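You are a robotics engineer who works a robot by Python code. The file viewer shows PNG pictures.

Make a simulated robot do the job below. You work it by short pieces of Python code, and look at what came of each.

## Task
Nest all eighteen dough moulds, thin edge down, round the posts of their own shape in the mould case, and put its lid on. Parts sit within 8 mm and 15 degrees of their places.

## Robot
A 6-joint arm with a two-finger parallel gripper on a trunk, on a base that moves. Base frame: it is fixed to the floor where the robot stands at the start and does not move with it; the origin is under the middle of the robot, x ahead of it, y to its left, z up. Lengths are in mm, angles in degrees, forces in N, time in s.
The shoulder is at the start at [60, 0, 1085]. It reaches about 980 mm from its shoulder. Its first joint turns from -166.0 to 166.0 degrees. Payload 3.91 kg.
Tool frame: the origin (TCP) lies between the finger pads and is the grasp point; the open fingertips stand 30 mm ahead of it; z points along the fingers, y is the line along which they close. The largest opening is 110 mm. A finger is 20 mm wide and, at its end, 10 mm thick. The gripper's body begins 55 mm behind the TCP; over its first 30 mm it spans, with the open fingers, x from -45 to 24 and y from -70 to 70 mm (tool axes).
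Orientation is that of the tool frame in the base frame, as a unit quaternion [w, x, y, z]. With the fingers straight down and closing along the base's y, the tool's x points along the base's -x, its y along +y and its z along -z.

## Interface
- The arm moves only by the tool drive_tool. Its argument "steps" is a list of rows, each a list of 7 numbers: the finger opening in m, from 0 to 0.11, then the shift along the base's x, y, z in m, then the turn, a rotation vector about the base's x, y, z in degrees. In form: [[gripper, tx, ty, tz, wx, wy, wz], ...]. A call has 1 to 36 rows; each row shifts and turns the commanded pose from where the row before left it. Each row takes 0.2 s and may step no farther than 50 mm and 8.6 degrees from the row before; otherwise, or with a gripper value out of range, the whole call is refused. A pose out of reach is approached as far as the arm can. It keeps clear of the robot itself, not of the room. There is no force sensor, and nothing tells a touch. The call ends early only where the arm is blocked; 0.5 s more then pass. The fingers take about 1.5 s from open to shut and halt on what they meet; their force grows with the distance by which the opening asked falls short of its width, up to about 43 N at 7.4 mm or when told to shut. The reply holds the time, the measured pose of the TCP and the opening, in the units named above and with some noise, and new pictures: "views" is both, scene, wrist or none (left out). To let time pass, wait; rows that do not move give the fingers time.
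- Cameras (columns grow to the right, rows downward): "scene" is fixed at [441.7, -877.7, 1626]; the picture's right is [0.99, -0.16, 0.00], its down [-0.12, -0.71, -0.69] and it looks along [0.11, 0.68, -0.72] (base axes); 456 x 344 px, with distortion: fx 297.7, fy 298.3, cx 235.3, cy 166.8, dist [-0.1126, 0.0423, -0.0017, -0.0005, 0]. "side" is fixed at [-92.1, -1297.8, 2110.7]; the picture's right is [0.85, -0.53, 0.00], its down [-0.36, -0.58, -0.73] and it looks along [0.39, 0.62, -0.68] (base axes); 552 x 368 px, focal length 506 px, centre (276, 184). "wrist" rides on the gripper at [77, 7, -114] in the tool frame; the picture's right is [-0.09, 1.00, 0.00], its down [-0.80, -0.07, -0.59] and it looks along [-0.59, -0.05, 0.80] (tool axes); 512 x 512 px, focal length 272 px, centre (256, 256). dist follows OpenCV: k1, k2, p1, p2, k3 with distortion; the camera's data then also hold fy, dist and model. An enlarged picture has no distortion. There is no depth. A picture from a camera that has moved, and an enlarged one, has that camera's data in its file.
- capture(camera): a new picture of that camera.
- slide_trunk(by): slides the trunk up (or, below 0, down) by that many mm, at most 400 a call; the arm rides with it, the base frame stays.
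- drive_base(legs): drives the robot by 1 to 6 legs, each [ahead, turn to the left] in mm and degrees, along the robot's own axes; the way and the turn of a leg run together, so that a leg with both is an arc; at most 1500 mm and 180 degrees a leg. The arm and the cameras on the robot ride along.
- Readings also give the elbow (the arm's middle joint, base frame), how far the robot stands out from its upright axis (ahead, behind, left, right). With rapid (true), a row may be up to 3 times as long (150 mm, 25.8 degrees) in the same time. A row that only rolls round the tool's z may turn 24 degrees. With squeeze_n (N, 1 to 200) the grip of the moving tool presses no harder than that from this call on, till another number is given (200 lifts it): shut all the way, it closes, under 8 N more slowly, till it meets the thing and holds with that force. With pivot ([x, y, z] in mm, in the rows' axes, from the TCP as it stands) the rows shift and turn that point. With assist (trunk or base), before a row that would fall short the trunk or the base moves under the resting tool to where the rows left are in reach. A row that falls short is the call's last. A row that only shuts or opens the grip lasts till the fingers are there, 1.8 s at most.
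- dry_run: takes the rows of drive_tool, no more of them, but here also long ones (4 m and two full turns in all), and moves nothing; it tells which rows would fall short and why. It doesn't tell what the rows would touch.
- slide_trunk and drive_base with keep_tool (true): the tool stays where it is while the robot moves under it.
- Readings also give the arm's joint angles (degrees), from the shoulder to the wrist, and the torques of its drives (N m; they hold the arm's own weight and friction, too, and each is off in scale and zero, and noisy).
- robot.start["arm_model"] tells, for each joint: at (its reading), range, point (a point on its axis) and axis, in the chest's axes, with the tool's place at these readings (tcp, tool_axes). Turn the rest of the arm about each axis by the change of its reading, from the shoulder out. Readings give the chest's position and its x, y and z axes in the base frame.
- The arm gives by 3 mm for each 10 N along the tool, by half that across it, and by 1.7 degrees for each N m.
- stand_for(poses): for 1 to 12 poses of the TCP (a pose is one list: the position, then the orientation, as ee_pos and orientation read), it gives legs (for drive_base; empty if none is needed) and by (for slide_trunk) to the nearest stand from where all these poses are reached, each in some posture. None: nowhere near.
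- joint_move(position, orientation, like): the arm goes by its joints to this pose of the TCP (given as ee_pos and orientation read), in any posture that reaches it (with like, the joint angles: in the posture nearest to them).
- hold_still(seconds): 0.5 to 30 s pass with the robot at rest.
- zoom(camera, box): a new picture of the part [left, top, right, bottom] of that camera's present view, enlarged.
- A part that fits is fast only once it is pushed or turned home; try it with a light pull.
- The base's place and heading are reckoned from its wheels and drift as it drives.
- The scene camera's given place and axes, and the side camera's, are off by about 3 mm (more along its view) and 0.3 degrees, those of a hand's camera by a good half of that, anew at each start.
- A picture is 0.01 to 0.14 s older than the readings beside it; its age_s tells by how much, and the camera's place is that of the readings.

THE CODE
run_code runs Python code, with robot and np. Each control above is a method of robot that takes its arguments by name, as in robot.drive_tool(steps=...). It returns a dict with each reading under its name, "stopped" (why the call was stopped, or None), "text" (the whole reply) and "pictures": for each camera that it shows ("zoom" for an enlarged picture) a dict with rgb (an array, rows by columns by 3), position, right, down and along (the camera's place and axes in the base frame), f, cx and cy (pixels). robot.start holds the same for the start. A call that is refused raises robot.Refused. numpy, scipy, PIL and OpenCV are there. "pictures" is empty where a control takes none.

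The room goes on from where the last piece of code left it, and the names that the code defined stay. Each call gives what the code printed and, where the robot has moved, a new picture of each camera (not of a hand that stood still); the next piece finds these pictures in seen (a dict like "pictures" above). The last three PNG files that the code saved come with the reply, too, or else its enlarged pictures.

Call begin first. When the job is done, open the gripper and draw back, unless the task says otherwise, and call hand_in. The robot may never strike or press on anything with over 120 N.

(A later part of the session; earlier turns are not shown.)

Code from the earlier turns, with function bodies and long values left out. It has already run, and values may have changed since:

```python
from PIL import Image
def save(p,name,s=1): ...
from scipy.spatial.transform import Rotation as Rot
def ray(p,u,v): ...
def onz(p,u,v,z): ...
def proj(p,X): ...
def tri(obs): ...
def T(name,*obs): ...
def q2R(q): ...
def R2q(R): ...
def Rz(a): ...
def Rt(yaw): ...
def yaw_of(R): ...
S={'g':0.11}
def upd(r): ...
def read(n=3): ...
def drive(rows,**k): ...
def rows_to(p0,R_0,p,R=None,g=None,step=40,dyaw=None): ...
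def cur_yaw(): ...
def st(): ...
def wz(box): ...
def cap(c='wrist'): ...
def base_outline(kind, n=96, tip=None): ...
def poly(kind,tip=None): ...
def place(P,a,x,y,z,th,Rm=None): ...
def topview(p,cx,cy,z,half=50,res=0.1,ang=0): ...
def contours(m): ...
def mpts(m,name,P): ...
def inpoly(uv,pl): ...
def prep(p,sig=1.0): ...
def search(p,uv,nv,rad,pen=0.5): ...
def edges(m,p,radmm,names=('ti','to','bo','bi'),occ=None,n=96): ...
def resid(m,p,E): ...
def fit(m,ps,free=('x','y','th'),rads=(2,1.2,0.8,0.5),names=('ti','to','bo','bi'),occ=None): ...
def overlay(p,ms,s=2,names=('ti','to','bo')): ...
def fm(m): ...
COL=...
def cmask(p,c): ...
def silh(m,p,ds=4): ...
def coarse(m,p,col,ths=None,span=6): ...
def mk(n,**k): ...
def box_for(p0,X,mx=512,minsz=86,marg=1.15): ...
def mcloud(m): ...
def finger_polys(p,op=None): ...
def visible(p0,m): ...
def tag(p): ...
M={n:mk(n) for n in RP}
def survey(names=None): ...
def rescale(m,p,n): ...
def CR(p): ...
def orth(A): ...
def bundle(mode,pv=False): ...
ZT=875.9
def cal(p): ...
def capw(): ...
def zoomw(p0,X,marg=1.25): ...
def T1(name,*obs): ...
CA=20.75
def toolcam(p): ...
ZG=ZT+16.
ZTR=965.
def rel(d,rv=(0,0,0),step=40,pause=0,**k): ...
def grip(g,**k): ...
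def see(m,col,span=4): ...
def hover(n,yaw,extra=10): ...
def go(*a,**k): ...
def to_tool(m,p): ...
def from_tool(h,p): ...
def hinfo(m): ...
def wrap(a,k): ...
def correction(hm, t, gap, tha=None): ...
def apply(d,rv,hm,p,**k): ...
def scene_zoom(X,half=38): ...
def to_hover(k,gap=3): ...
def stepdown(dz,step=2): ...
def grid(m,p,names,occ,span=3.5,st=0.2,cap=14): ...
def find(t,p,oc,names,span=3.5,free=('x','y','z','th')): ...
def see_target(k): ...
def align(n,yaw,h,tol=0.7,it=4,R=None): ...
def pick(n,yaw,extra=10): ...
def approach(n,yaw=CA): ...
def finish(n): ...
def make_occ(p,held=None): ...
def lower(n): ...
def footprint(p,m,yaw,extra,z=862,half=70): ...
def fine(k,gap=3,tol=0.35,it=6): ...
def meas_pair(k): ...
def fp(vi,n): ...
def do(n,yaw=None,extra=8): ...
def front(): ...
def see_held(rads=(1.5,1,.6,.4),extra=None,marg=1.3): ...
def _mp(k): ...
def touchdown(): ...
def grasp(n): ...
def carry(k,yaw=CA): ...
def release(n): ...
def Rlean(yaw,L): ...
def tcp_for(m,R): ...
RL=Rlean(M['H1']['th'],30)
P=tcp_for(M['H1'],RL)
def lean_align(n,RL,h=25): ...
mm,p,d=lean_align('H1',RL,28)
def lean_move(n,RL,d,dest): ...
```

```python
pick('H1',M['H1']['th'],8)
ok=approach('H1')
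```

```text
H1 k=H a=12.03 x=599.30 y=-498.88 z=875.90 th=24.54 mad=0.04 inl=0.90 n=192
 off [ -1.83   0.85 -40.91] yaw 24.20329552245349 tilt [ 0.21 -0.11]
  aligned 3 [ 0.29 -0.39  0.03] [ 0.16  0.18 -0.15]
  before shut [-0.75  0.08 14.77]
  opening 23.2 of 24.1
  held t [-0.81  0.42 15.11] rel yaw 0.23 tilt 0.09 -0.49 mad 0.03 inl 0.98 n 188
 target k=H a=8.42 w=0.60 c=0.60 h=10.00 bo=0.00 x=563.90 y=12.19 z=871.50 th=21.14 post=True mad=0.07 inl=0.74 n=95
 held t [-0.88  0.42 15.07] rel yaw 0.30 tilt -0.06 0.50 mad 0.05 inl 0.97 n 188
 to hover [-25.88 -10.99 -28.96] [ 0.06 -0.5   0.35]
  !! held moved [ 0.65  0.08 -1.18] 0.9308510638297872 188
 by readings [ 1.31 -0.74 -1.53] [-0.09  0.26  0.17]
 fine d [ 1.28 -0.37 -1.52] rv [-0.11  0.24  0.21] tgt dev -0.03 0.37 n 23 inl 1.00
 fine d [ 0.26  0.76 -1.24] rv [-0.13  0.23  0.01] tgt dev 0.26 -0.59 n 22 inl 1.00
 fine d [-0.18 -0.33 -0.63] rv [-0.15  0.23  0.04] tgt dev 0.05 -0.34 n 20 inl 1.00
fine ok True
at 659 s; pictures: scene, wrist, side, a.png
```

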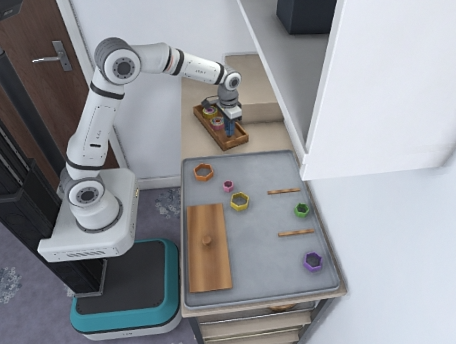

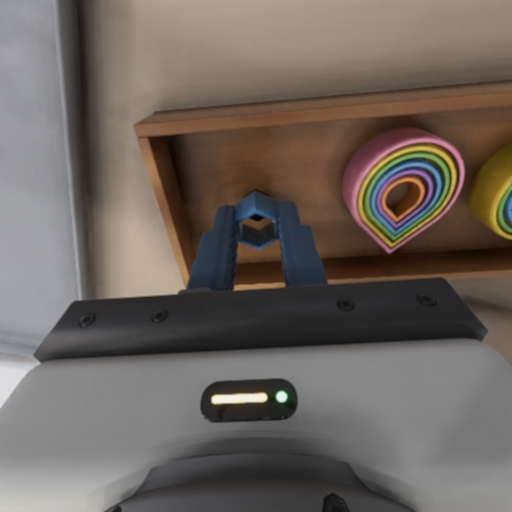

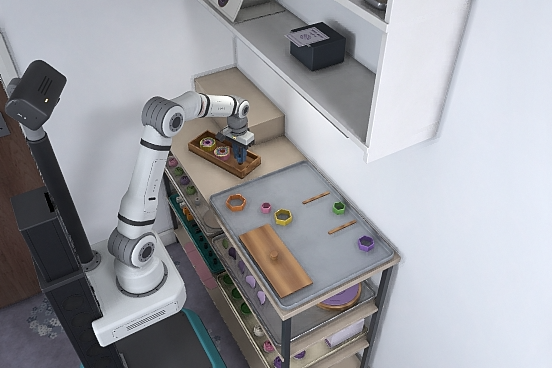

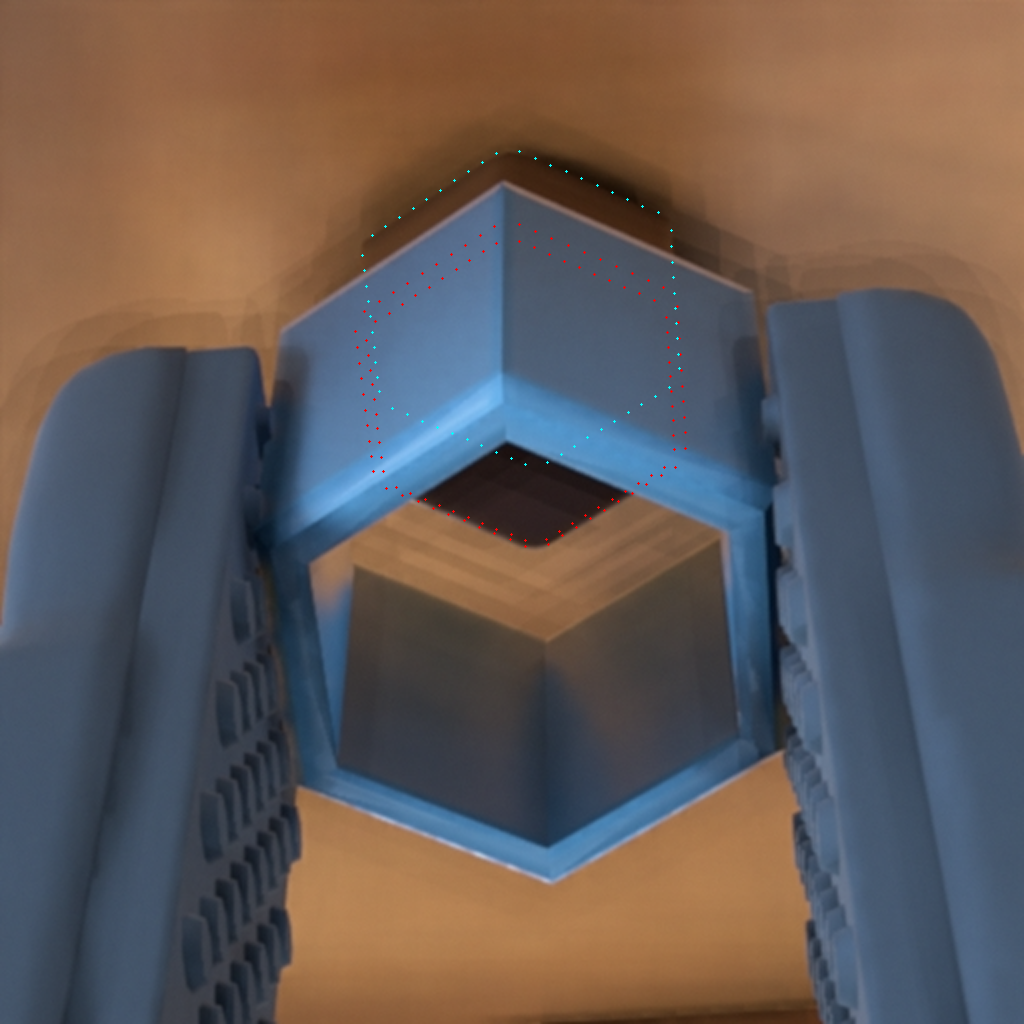

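```python
if finish('H1'):
    save(S['last'][1],'c.png',1)
    print(do('H2',M['H2']['th']))
```

```text
err [-0.67 -0.79] 35 0.94  z 886.4 xy 563.6 12.6 dq [ 0.03 -0.05  0.09] slip [-0.09  0.02  0.09] tilt -0.2 -0.2
   err [-0.59  0.04] 40 0.9  z 884.3 xy 564.3 12.0 dq [0.   0.   0.17] slip [-0.08  0.01  0.08] tilt 0.1 0.1
  z 883.8 xy 563.0 12.0 dq [ 0.01 -0.07 -0.17] slip [-0.08  0.01  0.08] tilt 0.0 0.0
  z 882.5 xy 563.4 11.5 dq [ 0.05  0.1  -0.15] slip [-0.08  0.01  0.08] tilt 0.2 0.1
  z 882.0 xy 563.6 11.5 dq [-0.09  1.14  0.79] slip [-0.08  0.01  0.08] tilt 0.2 0.1
 placed H1 k=H a=12.03 x=563.38 y=11.60 z=882.22 th=20.99 mad=0.02 inl=0.99 n=192
H2 k=H a=15.64 x=522.85 y=-243.96 z=875.86 th=29.02 mad=0.02 inl=0.99 n=192
 off [ -0.31   0.69 -42.59] yaw 29.08497187595765 tilt [-0.   -0.15]
  aligned 0 [-0.5   0.01 -1.59] [ 0.15 -0.   -0.01]
  before shut [-0.41  0.37 14.63]
  opening 30.6 of 31.3
  held t [-0.41  0.6  14.65] rel yaw -0.09 tilt 0.16 -0.25 mad 0.05 inl 0.97 n 188
 target k=H a=12.03 x=563.75 y=12.03 z=882.24 th=20.95 mad=0.01 inl=0.99 n=192
 held t [-0.47  0.56 14.62] rel yaw -0.05 tilt -0.32 0.18 mad 0.03 inl 0.96 n 189
 to hover [-25.08  -9.86 -17.98] [ 0.32 -0.18  0.09]
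 by readings [0.24 0.53 0.14] [-0.21  0.15  0.02]
 fine d [-0.07  0.46  0.15] rv [-0.15  0.16  0.06] tgt dev -0.32 -0.06 n 103 inl 0.73
fine ok True
   err [0.33 0.28] 122 0.89  z 901.3 xy 563.1 11.3 dq [ 0.06 -0.15 -0.03] slip [ 0.02 -0.   -0.02] tilt 0.2 -0.2
   err [0.3  0.93] 117 0.87  z 890.6 xy 562.8 10.2 dq [ 0.05 -0.34  0.21] slip [-0.05 -0.01  0.05] tilt 0.0 0.2
   err [-0.4  -0.96] 155 0.94  z 884.9 xy 563.7 13.5 dq [ 0.08 -0.38  0.2 ] slip [-0.05 -0.06  0.07] tilt 0.3 0.1
  z 883.7 xy 563.2 11.4 dq [-0.1   0.05 -0.17] slip [-0.05 -0.06  0.07] tilt 0.2 0.1
  z 882.5 xy 563.3 11.4 dq [-0.14  0.11 -0.1 ] slip [-0.05 -0.06  0.07] tilt 0.2 0.1
  z 882.1 xy 563.4 11.5 dq [-0.04  1.07  0.94] slip [-0.05 -0.06  0.07] tilt 0.2 0.0
 placed H2 k=H a=15.64 x=562.99 y=11.46 z=881.20 th=21.00 mad=0.01 inl=0.99 n=192
True
at 709 s; pictures: scene, wrist, side, c.png, a.png, b.png
```

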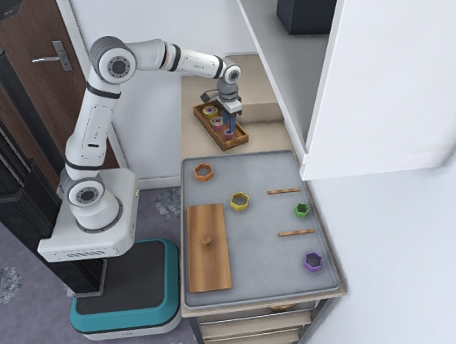

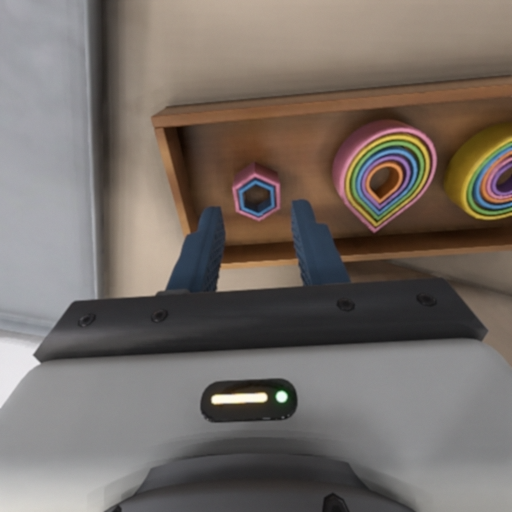

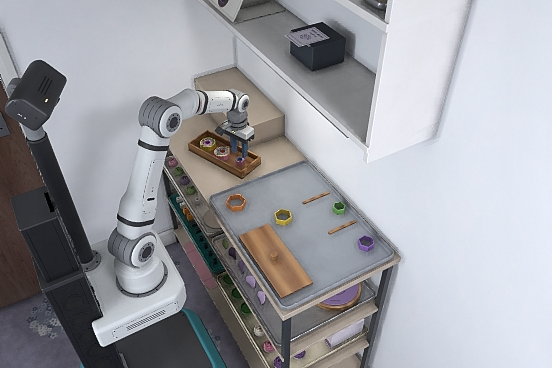

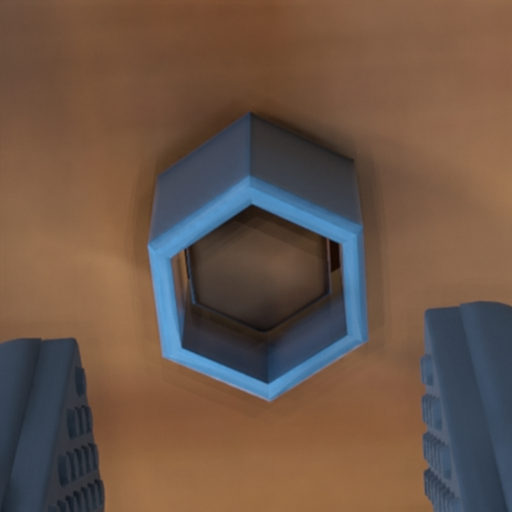

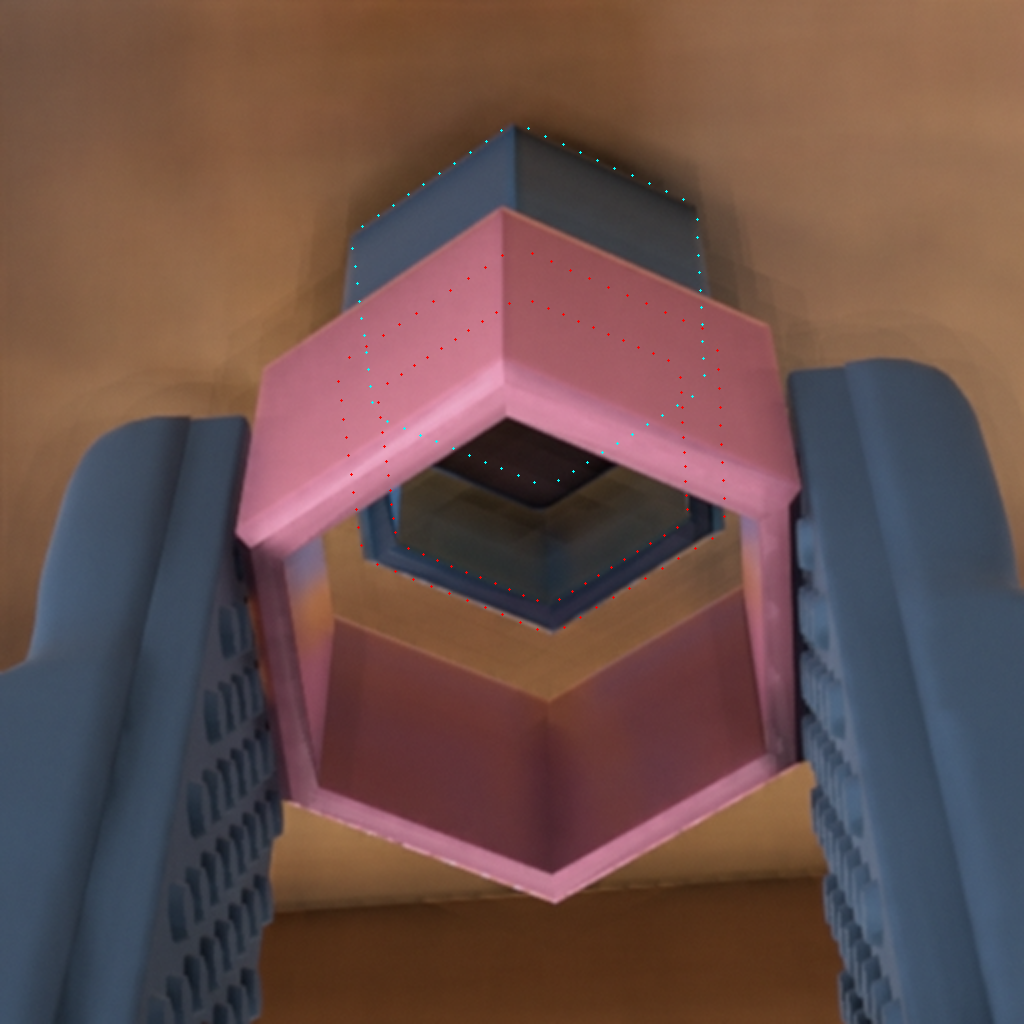

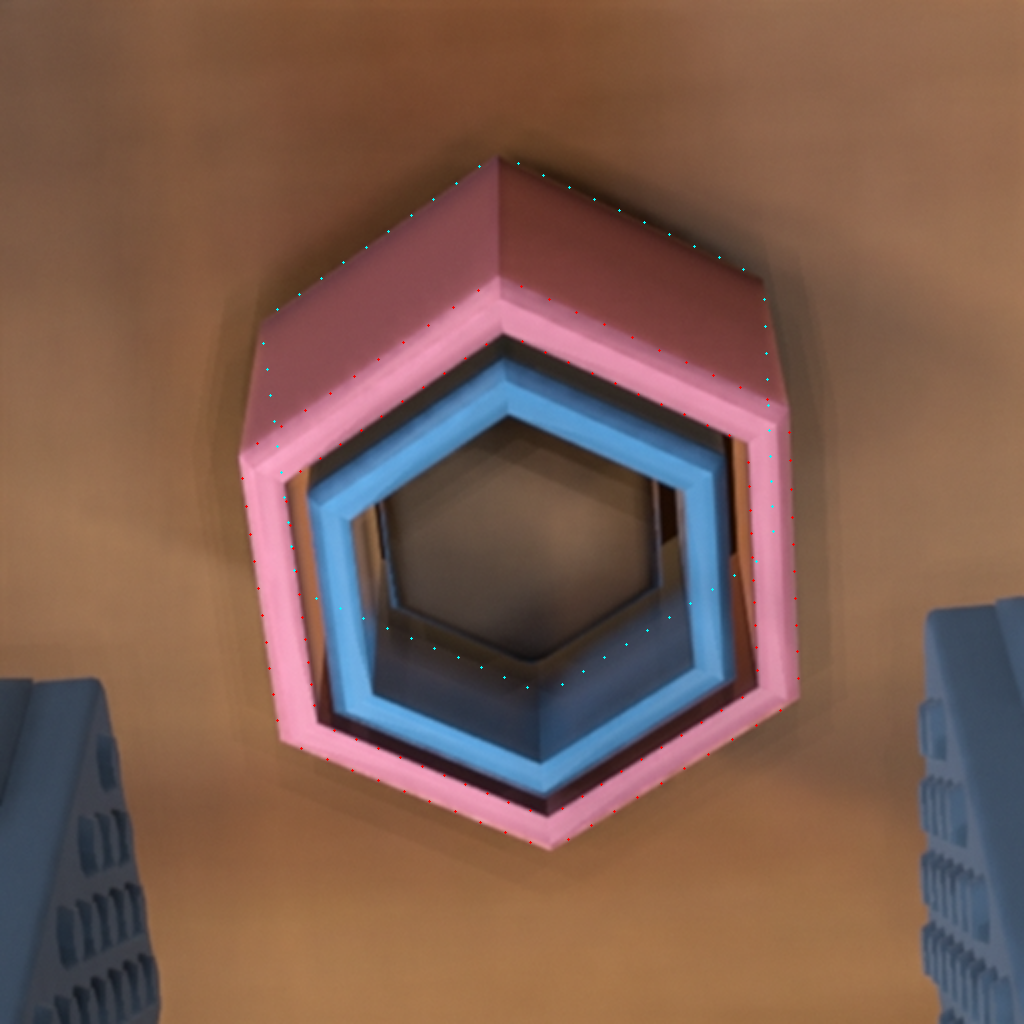

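```python
M['H3']['th']=41.79-60
go([S['p'][0],S['p'][1],ZTR]);go([560,-120,ZTR],g=0.047);go([640,-370,ZTR],M['H3']['th'])
RL=Rlean(M['H3']['th'],30);P=tcp_for(M['H3'],RL);print(P)
go([P[0]-50,P[1],P[2]+35],R=RL);print('lean',front(),'-> front at x',P[0]+front());assert P[0]+front()<775
go(P+[0,0,30],R=RL,step=15)
mm,p,d=lean_align('H3',RL,28)
lean_move('H3',RL,d,(610,-390))
```

```text
[ 724.76 -373.67  890.37]
lean 31.216784764641602 -> front at x 755.9811988721029
k=H a=19.25 x=736.68 y=-378.40 z=876.03 th=-18.14 mad=0.03 inl=0.89 n=192 [-0.7  -1.35 -1.26] [-0.04 -0.24 -0.18]
k=H a=19.25 x=736.33 y=-377.11 z=876.13 th=-18.19 mad=0.03 inl=0.89 n=192 [ 0.22 -0.1  -0.14] [-0.06  0.21 -0.13]
at grip [ 0.77  0.77 -0.26]
opening 37.7
  !! held moved [-0.15 -0.86 -0.14] 0.7839506172839507 162
held t [-4.13  0.53 19.22] rel yaw -0.22 tilt -0.07 0.01 mad 0.03 inl 0.78 n 162
k=H a=19.25 x=609.78 y=-388.62 z=882.47 th=-18.15 rx=0.05 ry=0.22 mad=0.04 inl=0.74 n=162
  z 877.7 [0.01 0.13 0.18]
  z 876.4 [-0.2   0.82  0.97]
k=H a=19.25 x=610.22 y=-389.29 z=875.90 th=-18.23
at 741 s; pictures: scene, wrist, side, a.png
```

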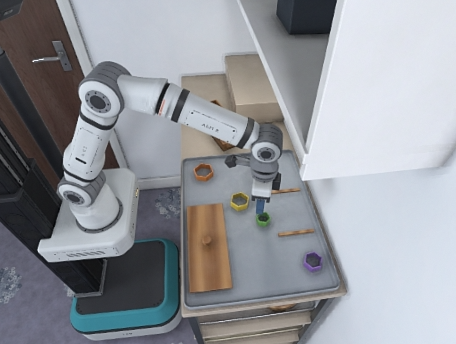

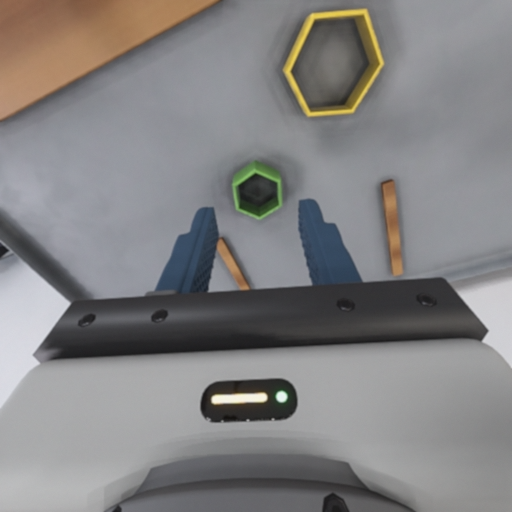

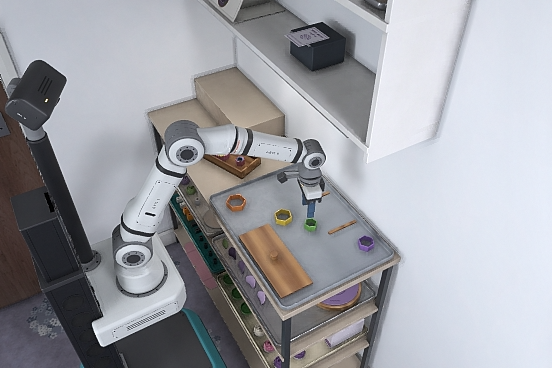

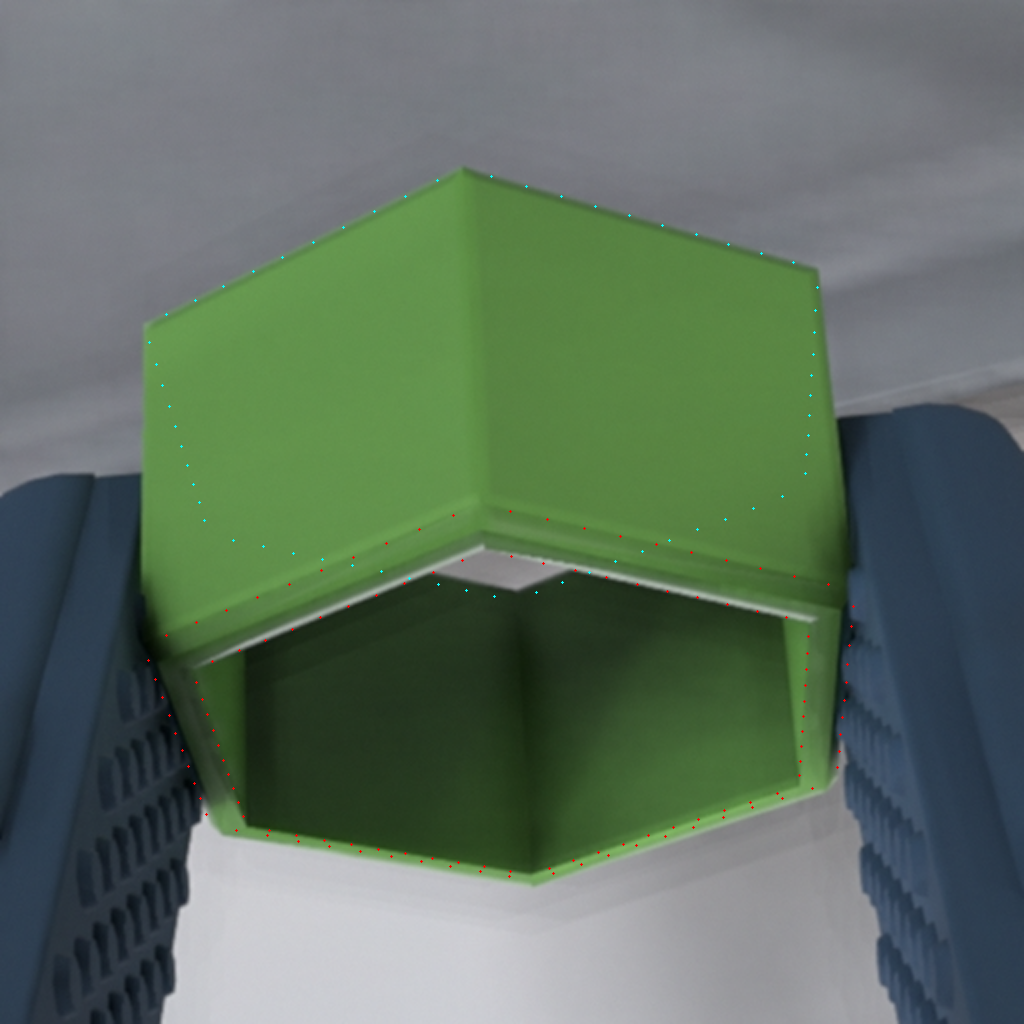

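```python
print(do('H3',M['H3']['th']))
m=M['H4'];rows=[[0.054,0,0,(ZTR-S['p'][2])/1000,0,0,0],[0.054,(m['x']-S['p'][0])/1000,(m['y']-S['p'][1])/1000,0,0,0,m['th']-CA],[0.054,0,0,(ZG-ZTR)/1000,0,0,0]]
print(robot.dry_run(steps=rows)['text'])
```

```text
H3 k=H a=19.25 x=611.10 y=-388.73 z=876.10 th=-18.21 mad=0.03 inl=0.93 n=189
 off [  1.21  -1.2  -41.55] yaw -18.236504857668464 tilt [0.35 0.11]
  aligned 1 [-0.64 -0.08  0.64] [-0.17 -0.24  0.43]
  before shut [-0.61  0.4  14.8 ]
  opening 37.1 of 38.5
  held t [-0.65  0.48 14.93] rel yaw 0.58 tilt -0.15 -0.38 mad 0.04 inl 0.99 n 192
  !! held moved [ 0.3   0.07 -0.63] 0.9476439790575916 191
 target k=H a=15.64 x=563.30 y=12.57 z=882.04 th=21.01 mad=0.02 inl=0.96 n=179
 held t [-0.35  0.55 14.3 ] rel yaw 0.50 tilt -0.10 -0.46 mad 0.04 inl 0.95 n 191
 to hover [-25.69 -11.26 -17.74] [ 0.1   0.46 -0.38]
 by readings [-0.05  1.02 -0.72] [-0.35 -0.06  0.26]
 fine d [-0.21  0.01 -0.68] rv [-0.32 -0.04  0.28] tgt dev -0.15 -1.00 n 119 inl 0.65
fine ok True
   err [-0.23  0.59] 135 0.95  z 900.0 xy 563.3 11.8 dq [-0.11 -0.29 -0.04] slip [ 0.03  0.02 -0.06] tilt 0.2 0.2
   err [-0.13 -0.63] 120 0.79  z 890.2 xy 562.7 12.6 dq [ 0.02 -0.38  0.21] slip [ 0.    0.02 -0.03] tilt 0.2 0.5
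   err [ 0.73 -0.23] 160 0.98  z 884.4 xy 562.1 11.9 dq [ 0.15 -0.3   0.16] slip [-0.04 -0.    0.04] tilt 0.3 0.4
  z 883.5 xy 563.4 12.0 dq [-0.06  0.05  0.07] slip [-0.04 -0.    0.04] tilt 0.3 0.4
  z 882.5 xy 562.9 11.0 dq [-0.13  0.05  0.02] slip [-0.04 -0.    0.04] tilt 0.2 0.4
  z 882.2 xy 563.0 11.1 dq [0.04 1.3  1.04] slip [-0.04 -0.    0.04] tilt 0.2 0.3
 placed H3 k=H a=19.25 x=564.13 y=11.60 z=882.22 th=20.68 mad=0.02 inl=0.99 n=192
True
every row is in reach
at 777 s; pictures: scene, wrist, side, a.png, b.png
```

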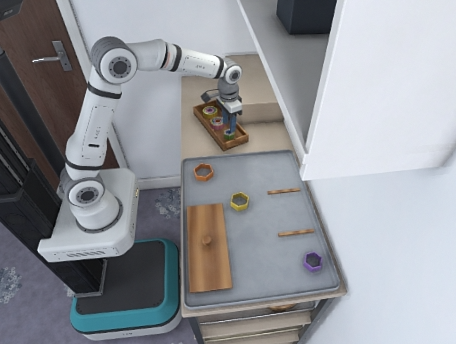

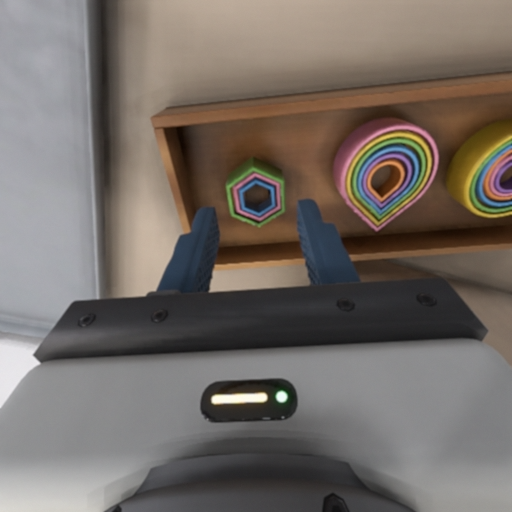

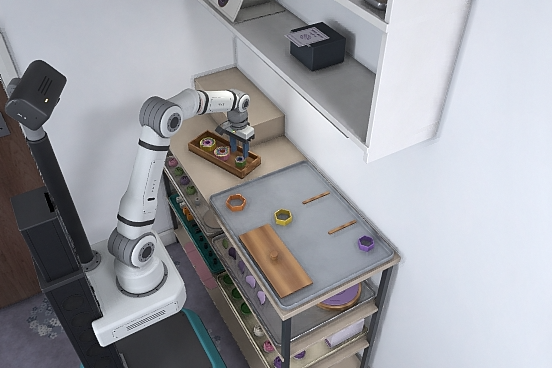

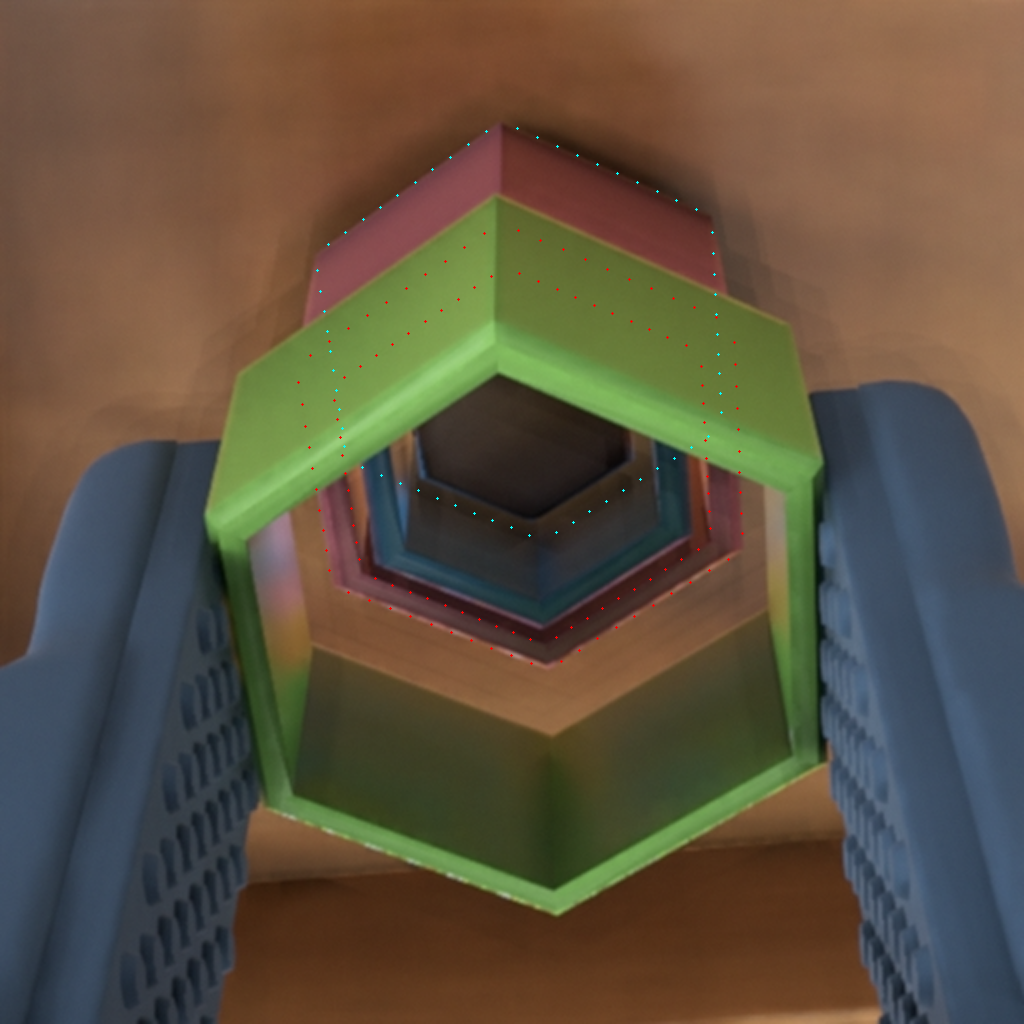

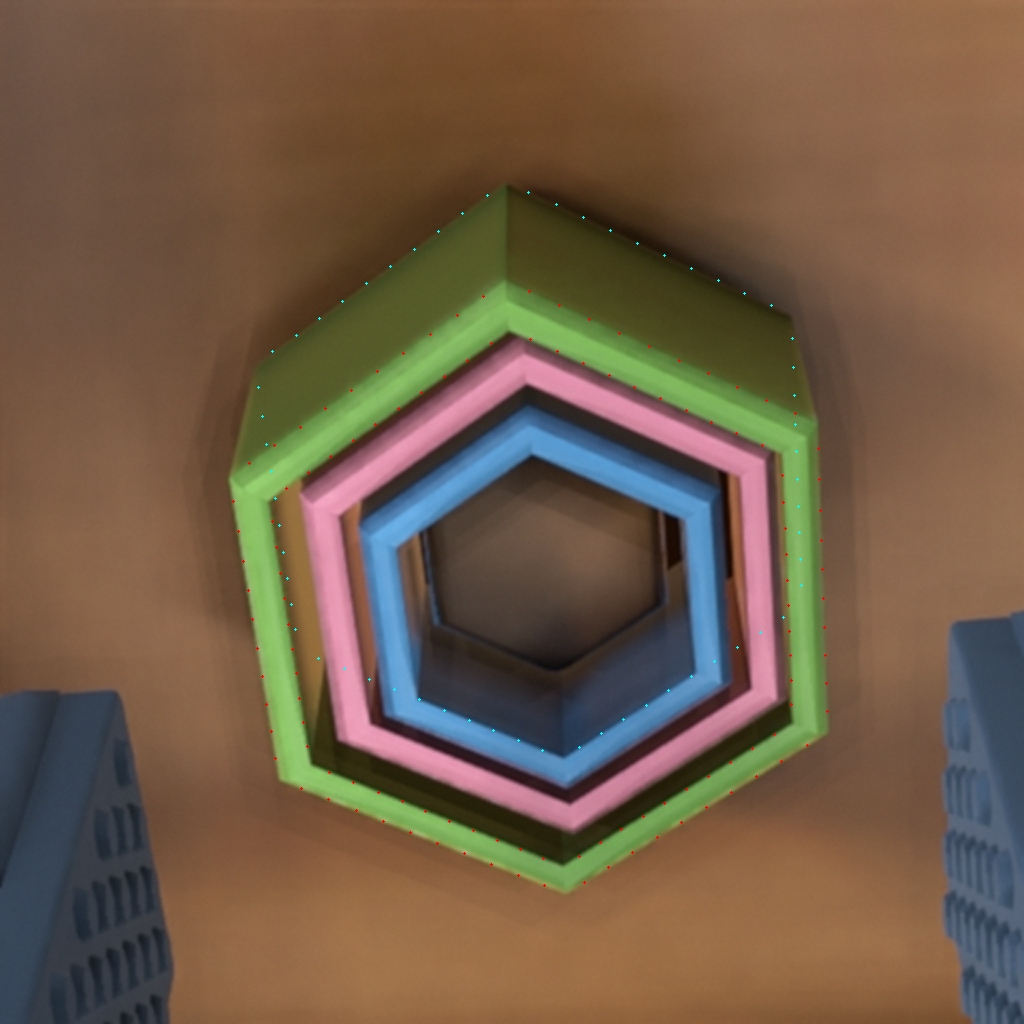

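```python
go([S['p'][0],S['p'][1],ZTR]);go([560,-120,ZTR],g=0.054);go([640,-480,950],M['H4']['th']);print(front())
ZTR=945.
pick('H4',M['H4']['th'],8);st()
ZTR=965.
if approach('H4'): print(finish('H4'))
```

```text
50.366829352240984
H4 k=H a=22.86 x=715.05 y=-549.59 z=876.23 th=5.01 mad=0.03 inl=0.98 n=192
 off [  0.22   1.06 -41.67] yaw 4.840491351531513 tilt [-0.27 -0.22]
  aligned 0 [-0.23  0.52 -0.67] [ 0.22 -0.27  0.21]
  before shut [-0.69  0.99 15.5 ]
  opening 44.7 of 45.7
  !! held moved [-1.06 -0.53 -0.1 ] 0.9739583333333334 192
  held t [-1.75  0.46 15.4 ] rel yaw -0.17 tilt -0.36 -0.29 mad 0.05 inl 0.97 n 192
p [ 715.6 -550.8  944.1] yaw 5.62 tilt [-0.34 -0.13] open 44.7 j [ 25.4  56.6   0.   35.3  -0.2  88.2 -32.2] elbow [384.5, -385.7, 1124.6] chest z 935.0
 target k=H a=19.25 x=563.98 y=11.36 z=882.31 th=20.70 mad=0.02 inl=0.97 n=153
 held t [-1.53  0.52 14.88] rel yaw -0.16 tilt 0.46 0.18 mad 0.05 inl 0.97 n 191
 to hover [-27.64 -11.   -17.69] [-0.46 -0.18  0.15]
 by readings [ 0.56  0.05 -0.22] [-0.01  0.4   0.24]
 fine d [ 0.35 -0.04 -0.19] rv [-0.01  0.42  0.24] tgt dev -0.19 -0.10 n 134 inl 0.69
fine ok True
   err [ 1.02 -0.36] 145 0.77  z 900.7 xy 562.6 11.9 dq [-0.25  0.3   0.06] slip [ 0.01 -0.   -0.03] tilt -0.0 -0.2
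   err [-0.24  0.32] 123 0.82  z 890.3 xy 563.5 10.8 dq [-0.07  0.15  0.05] slip [-0.02  0.02 -0.03] tilt -0.1 -0.1
   err [ 0.56 -0.11] 160 0.97  z 884.9 xy 563.0 11.9 dq [ 0.03 -0.07  0.14] slip [-0.07  0.01  0.06] tilt -0.2 -0.1
  z 883.8 xy 564.2 11.5 dq [-0.11 -0.01 -0.09] slip [-0.07  0.01  0.06] tilt -0.3 -0.1
  z 882.0 xy 564.3 11.6 dq [-0.06  0.1   0.23] slip [-0.07  0.01  0.06] tilt -0.3 -0.1
  z 881.8 xy 564.4 11.6 dq [-0.02  1.18  0.91] slip [-0.07  0.01  0.06] tilt -0.2 -0.0
 placed H4 k=H a=22.86 x=563.86 y=10.66 z=881.89 th=20.66 mad=0.02 inl=1.00 n=192
True
at 819 s; pictures: scene, wrist, side, a.png, b.png
```

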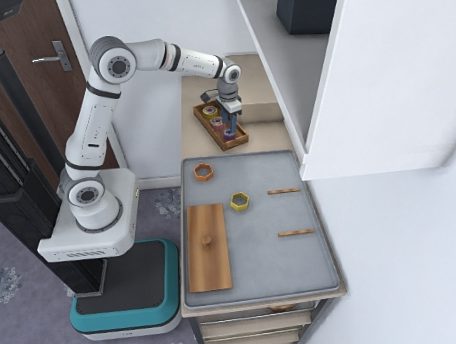

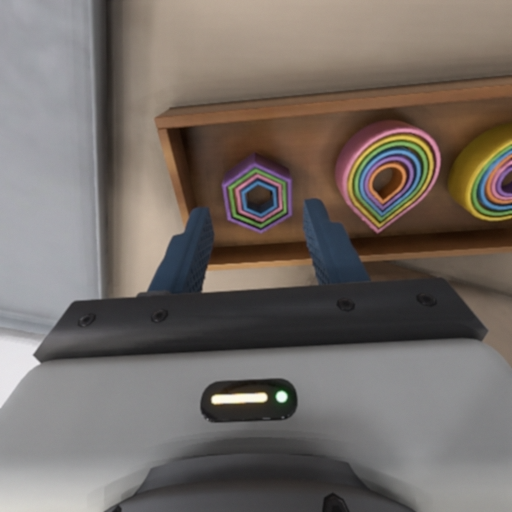

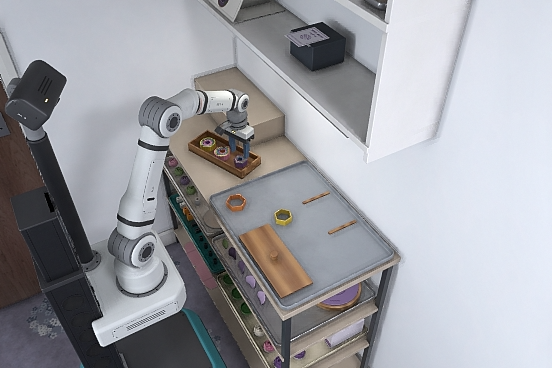

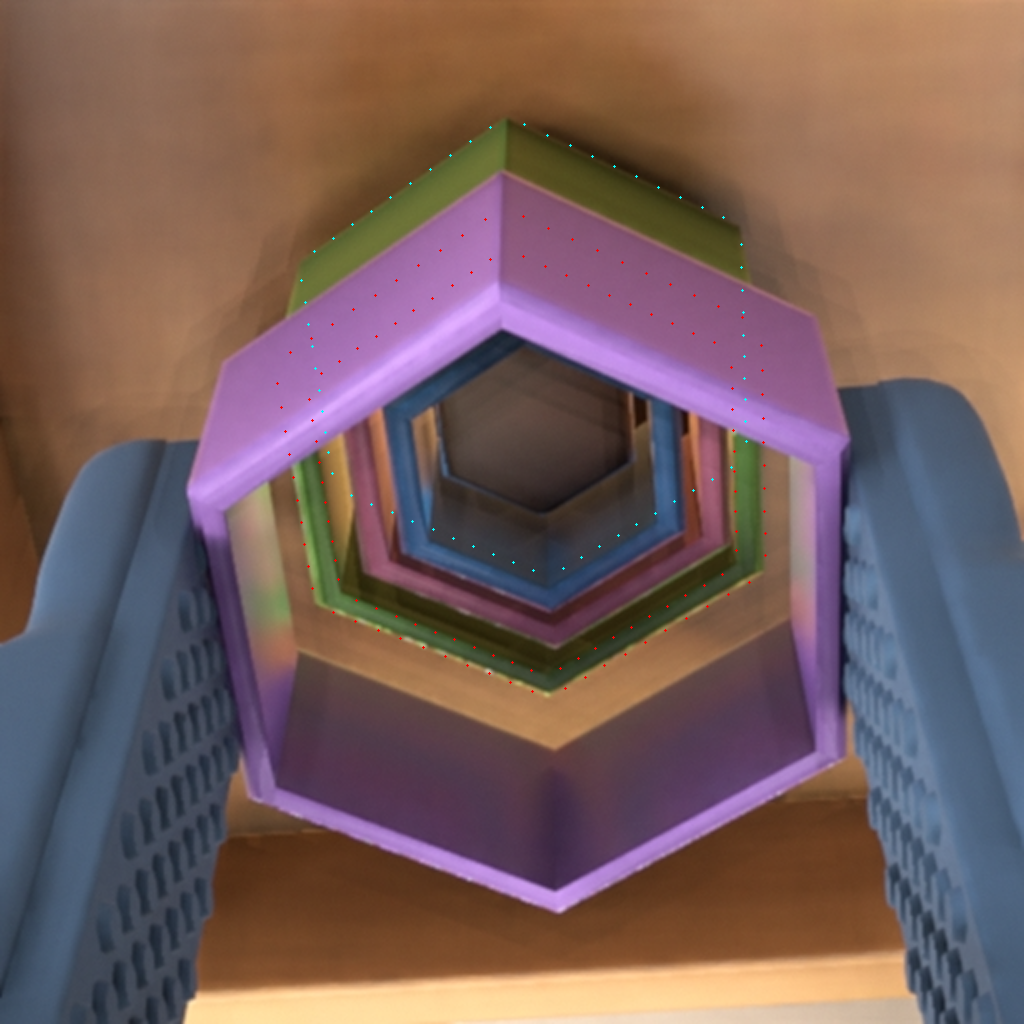

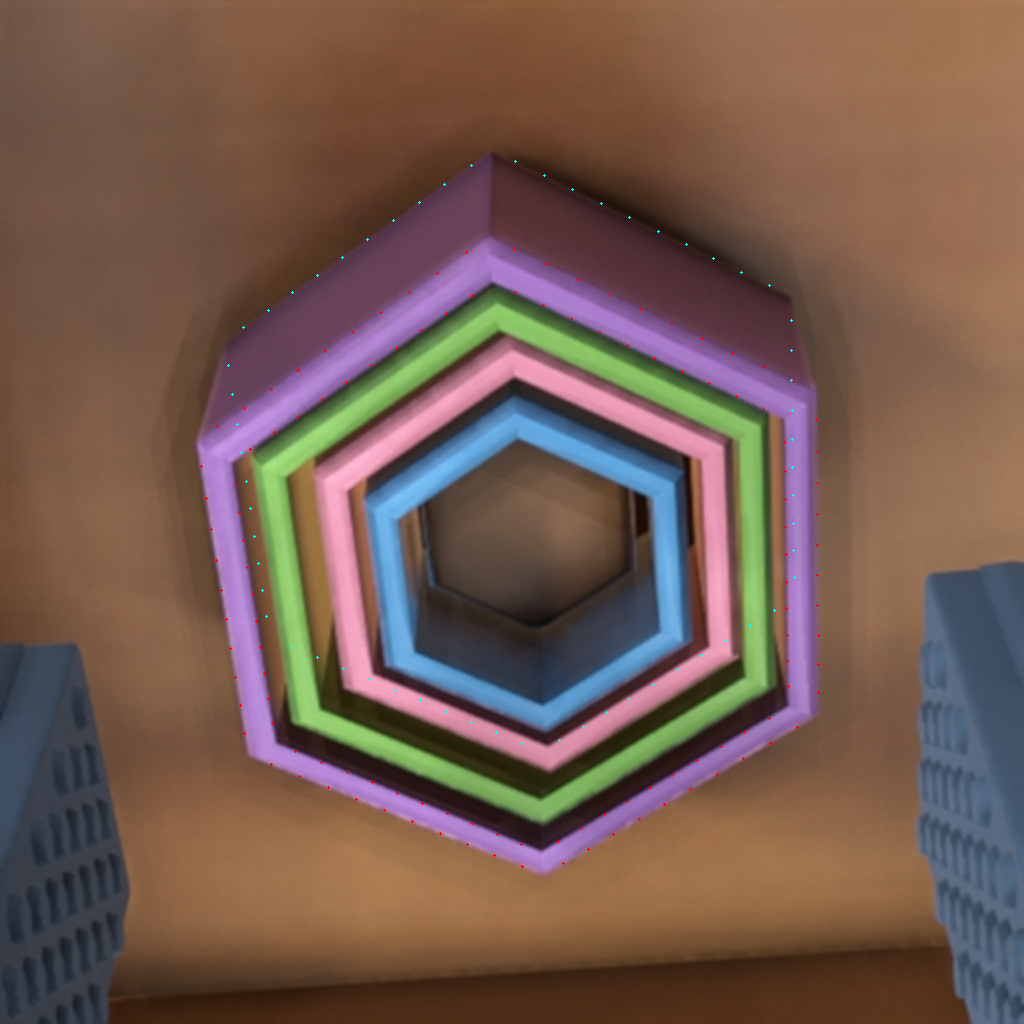

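```python
if do('H5',M['H5']['th']):
    save(S['last'][1],'c.png',1)
    print(do('H6',M['H6']['th']))
```

```text
H5 k=H a=26.47 x=550.35 y=-311.59 z=875.30 th=10.53 mad=0.03 inl=1.00 n=192
 off [  0.46   0.42 -41.69] yaw 10.347445095204458 tilt [-0.15 -0.17]
  aligned 0 [ 0.06 -0.16 -0.69] [ 0.17 -0.15  0.12]
  before shut [-0.4   0.42 14.77]
  opening 52.2 of 52.9
  held t [-0.23  0.5  14.66] rel yaw 0.18 tilt 0.12 -0.37 mad 0.05 inl 0.97 n 198
 target k=H a=22.86 x=563.82 y=11.54 z=881.23 th=20.55 mad=0.03 inl=0.88 n=151
 held t [-0.14  0.5  14.32] rel yaw 0.28 tilt 0.27 0.16 mad 0.05 inl 0.96 n 205
 to hover [-26.94  -9.77 -18.68] [-0.27 -0.16 -0.52]
 by readings [-0.77 -0.04 -0.13] [0.14 0.29 0.02]
 fine d [-0.1  -0.07 -0.11] rv [0.22 0.28 0.08] tgt dev 0.67 -0.01 n 140 inl 0.87
fine ok True
   err [-0.37 -0.06] 146 0.75  z 900.4 xy 565.1 11.5 dq [-0.09 -0.04 -0.08] slip [-0.   -0.    0.01] tilt -0.2 -0.4
   err [-0.69 -0.65] 105 0.74  z 892.2 xy 564.8 11.6 dq [-0.12 -0.14  0.02] slip [-0.01  0.01  0.  ] tilt -0.4 -0.2
   err [0.4  0.49] 157 0.99  z 882.8 xy 564.4 10.6 dq [0.1  0.05 0.2 ] slip [-0.1  -0.04  0.16] tilt -0.2 -0.2
  z 881.6 xy 564.2 11.4 dq [-0.37  0.35  0.39] slip [-0.1  -0.04  0.16] tilt -0.3 -0.1
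  z 881.6 xy 564.2 11.5 dq [-0.21  1.28  0.96] slip [-0.1  -0.04  0.16] tilt -0.2 -0.1
 placed H5 k=H a=26.47 x=564.46 y=11.77 z=881.37 th=20.47 mad=0.03 inl=1.00 n=191
H6 k=H a=30.08 x=448.08 y=-168.75 z=875.56 th=39.35 mad=0.03 inl=0.96 n=188
 off [ -0.83  -0.25 -40.44] yaw 39.45043817931704 tilt [-0.26 -0.04]
  aligned 1 [ 0.51 -0.16  0.18] [ 0.    0.25 -0.17]
  before shut [-0.59  0.08 14.98]
  opening 58.9 of 60.2
  held t [-0.52  0.46 14.9 ] rel yaw 0.05 tilt 0.34 -0.24 mad 0.05 inl 0.93 n 200
 target k=H a=26.47 x=564.10 y=10.46 z=880.87 th=20.43 mad=0.02 inl=0.99 n=144
 held t [-0.33  0.48 14.51] rel yaw 0.11 tilt 0.41 -0.01 mad 0.06 inl 0.92 n 195
 to hover [-26.44 -11.36 -18.73] [-0.41  0.01 -0.33]
 by readings [ 1.26 -0.74 -1.58] [ 0.07 -0.06  0.23]
 fine d [ 1.4   0.33 -1.57] rv [ 0.12 -0.    0.25] tgt dev 0.15 1.07 n 146 inl 0.67
 fine d [ 0.02  0.2  -1.12] rv [ 0.14 -0.05  0.16] tgt dev 0.04 0.66 n 144 inl 0.65
fine ok True
   err [-2.03 -2.11] 129 0.77  z 900.7 xy 565.5 11.8 dq [-0.1  -0.22  0.18] slip [ 0.03 -0.03 -0.06] tilt -0.2 0.1
   err [-1.31 -0.27] 121 0.74  z 891.1 xy 564.9 11.4 dq [ 0.08 -0.18  0.26] slip [ 0.   -0.02 -0.04] tilt -0.3 0.2
   err [0.09 0.03] 156 0.91  z 882.8 xy 564.4 11.6 dq [ 0.08 -0.25  0.22] slip [-0.08 -0.05  0.2 ] tilt -0.5 -0.1
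  z 882.4 xy 564.1 11.0 dq [-0.18 -0.04  0.04] slip [-0.08 -0.05  0.2 ] tilt -0.5 0.0
  z 881.9 xy 564.1 11.5 dq [-0.27  1.36  0.8 ] slip [-0.08 -0.05  0.2 ] tilt -0.3 -0.1
 placed H6 k=H a=30.08 x=564.31 y=12.33 z=881.97 th=20.29 mad=0.03 inl=1.00 n=189
True
at 891 s; pictures: scene, wrist, side, c.png, a.png, b.png
```

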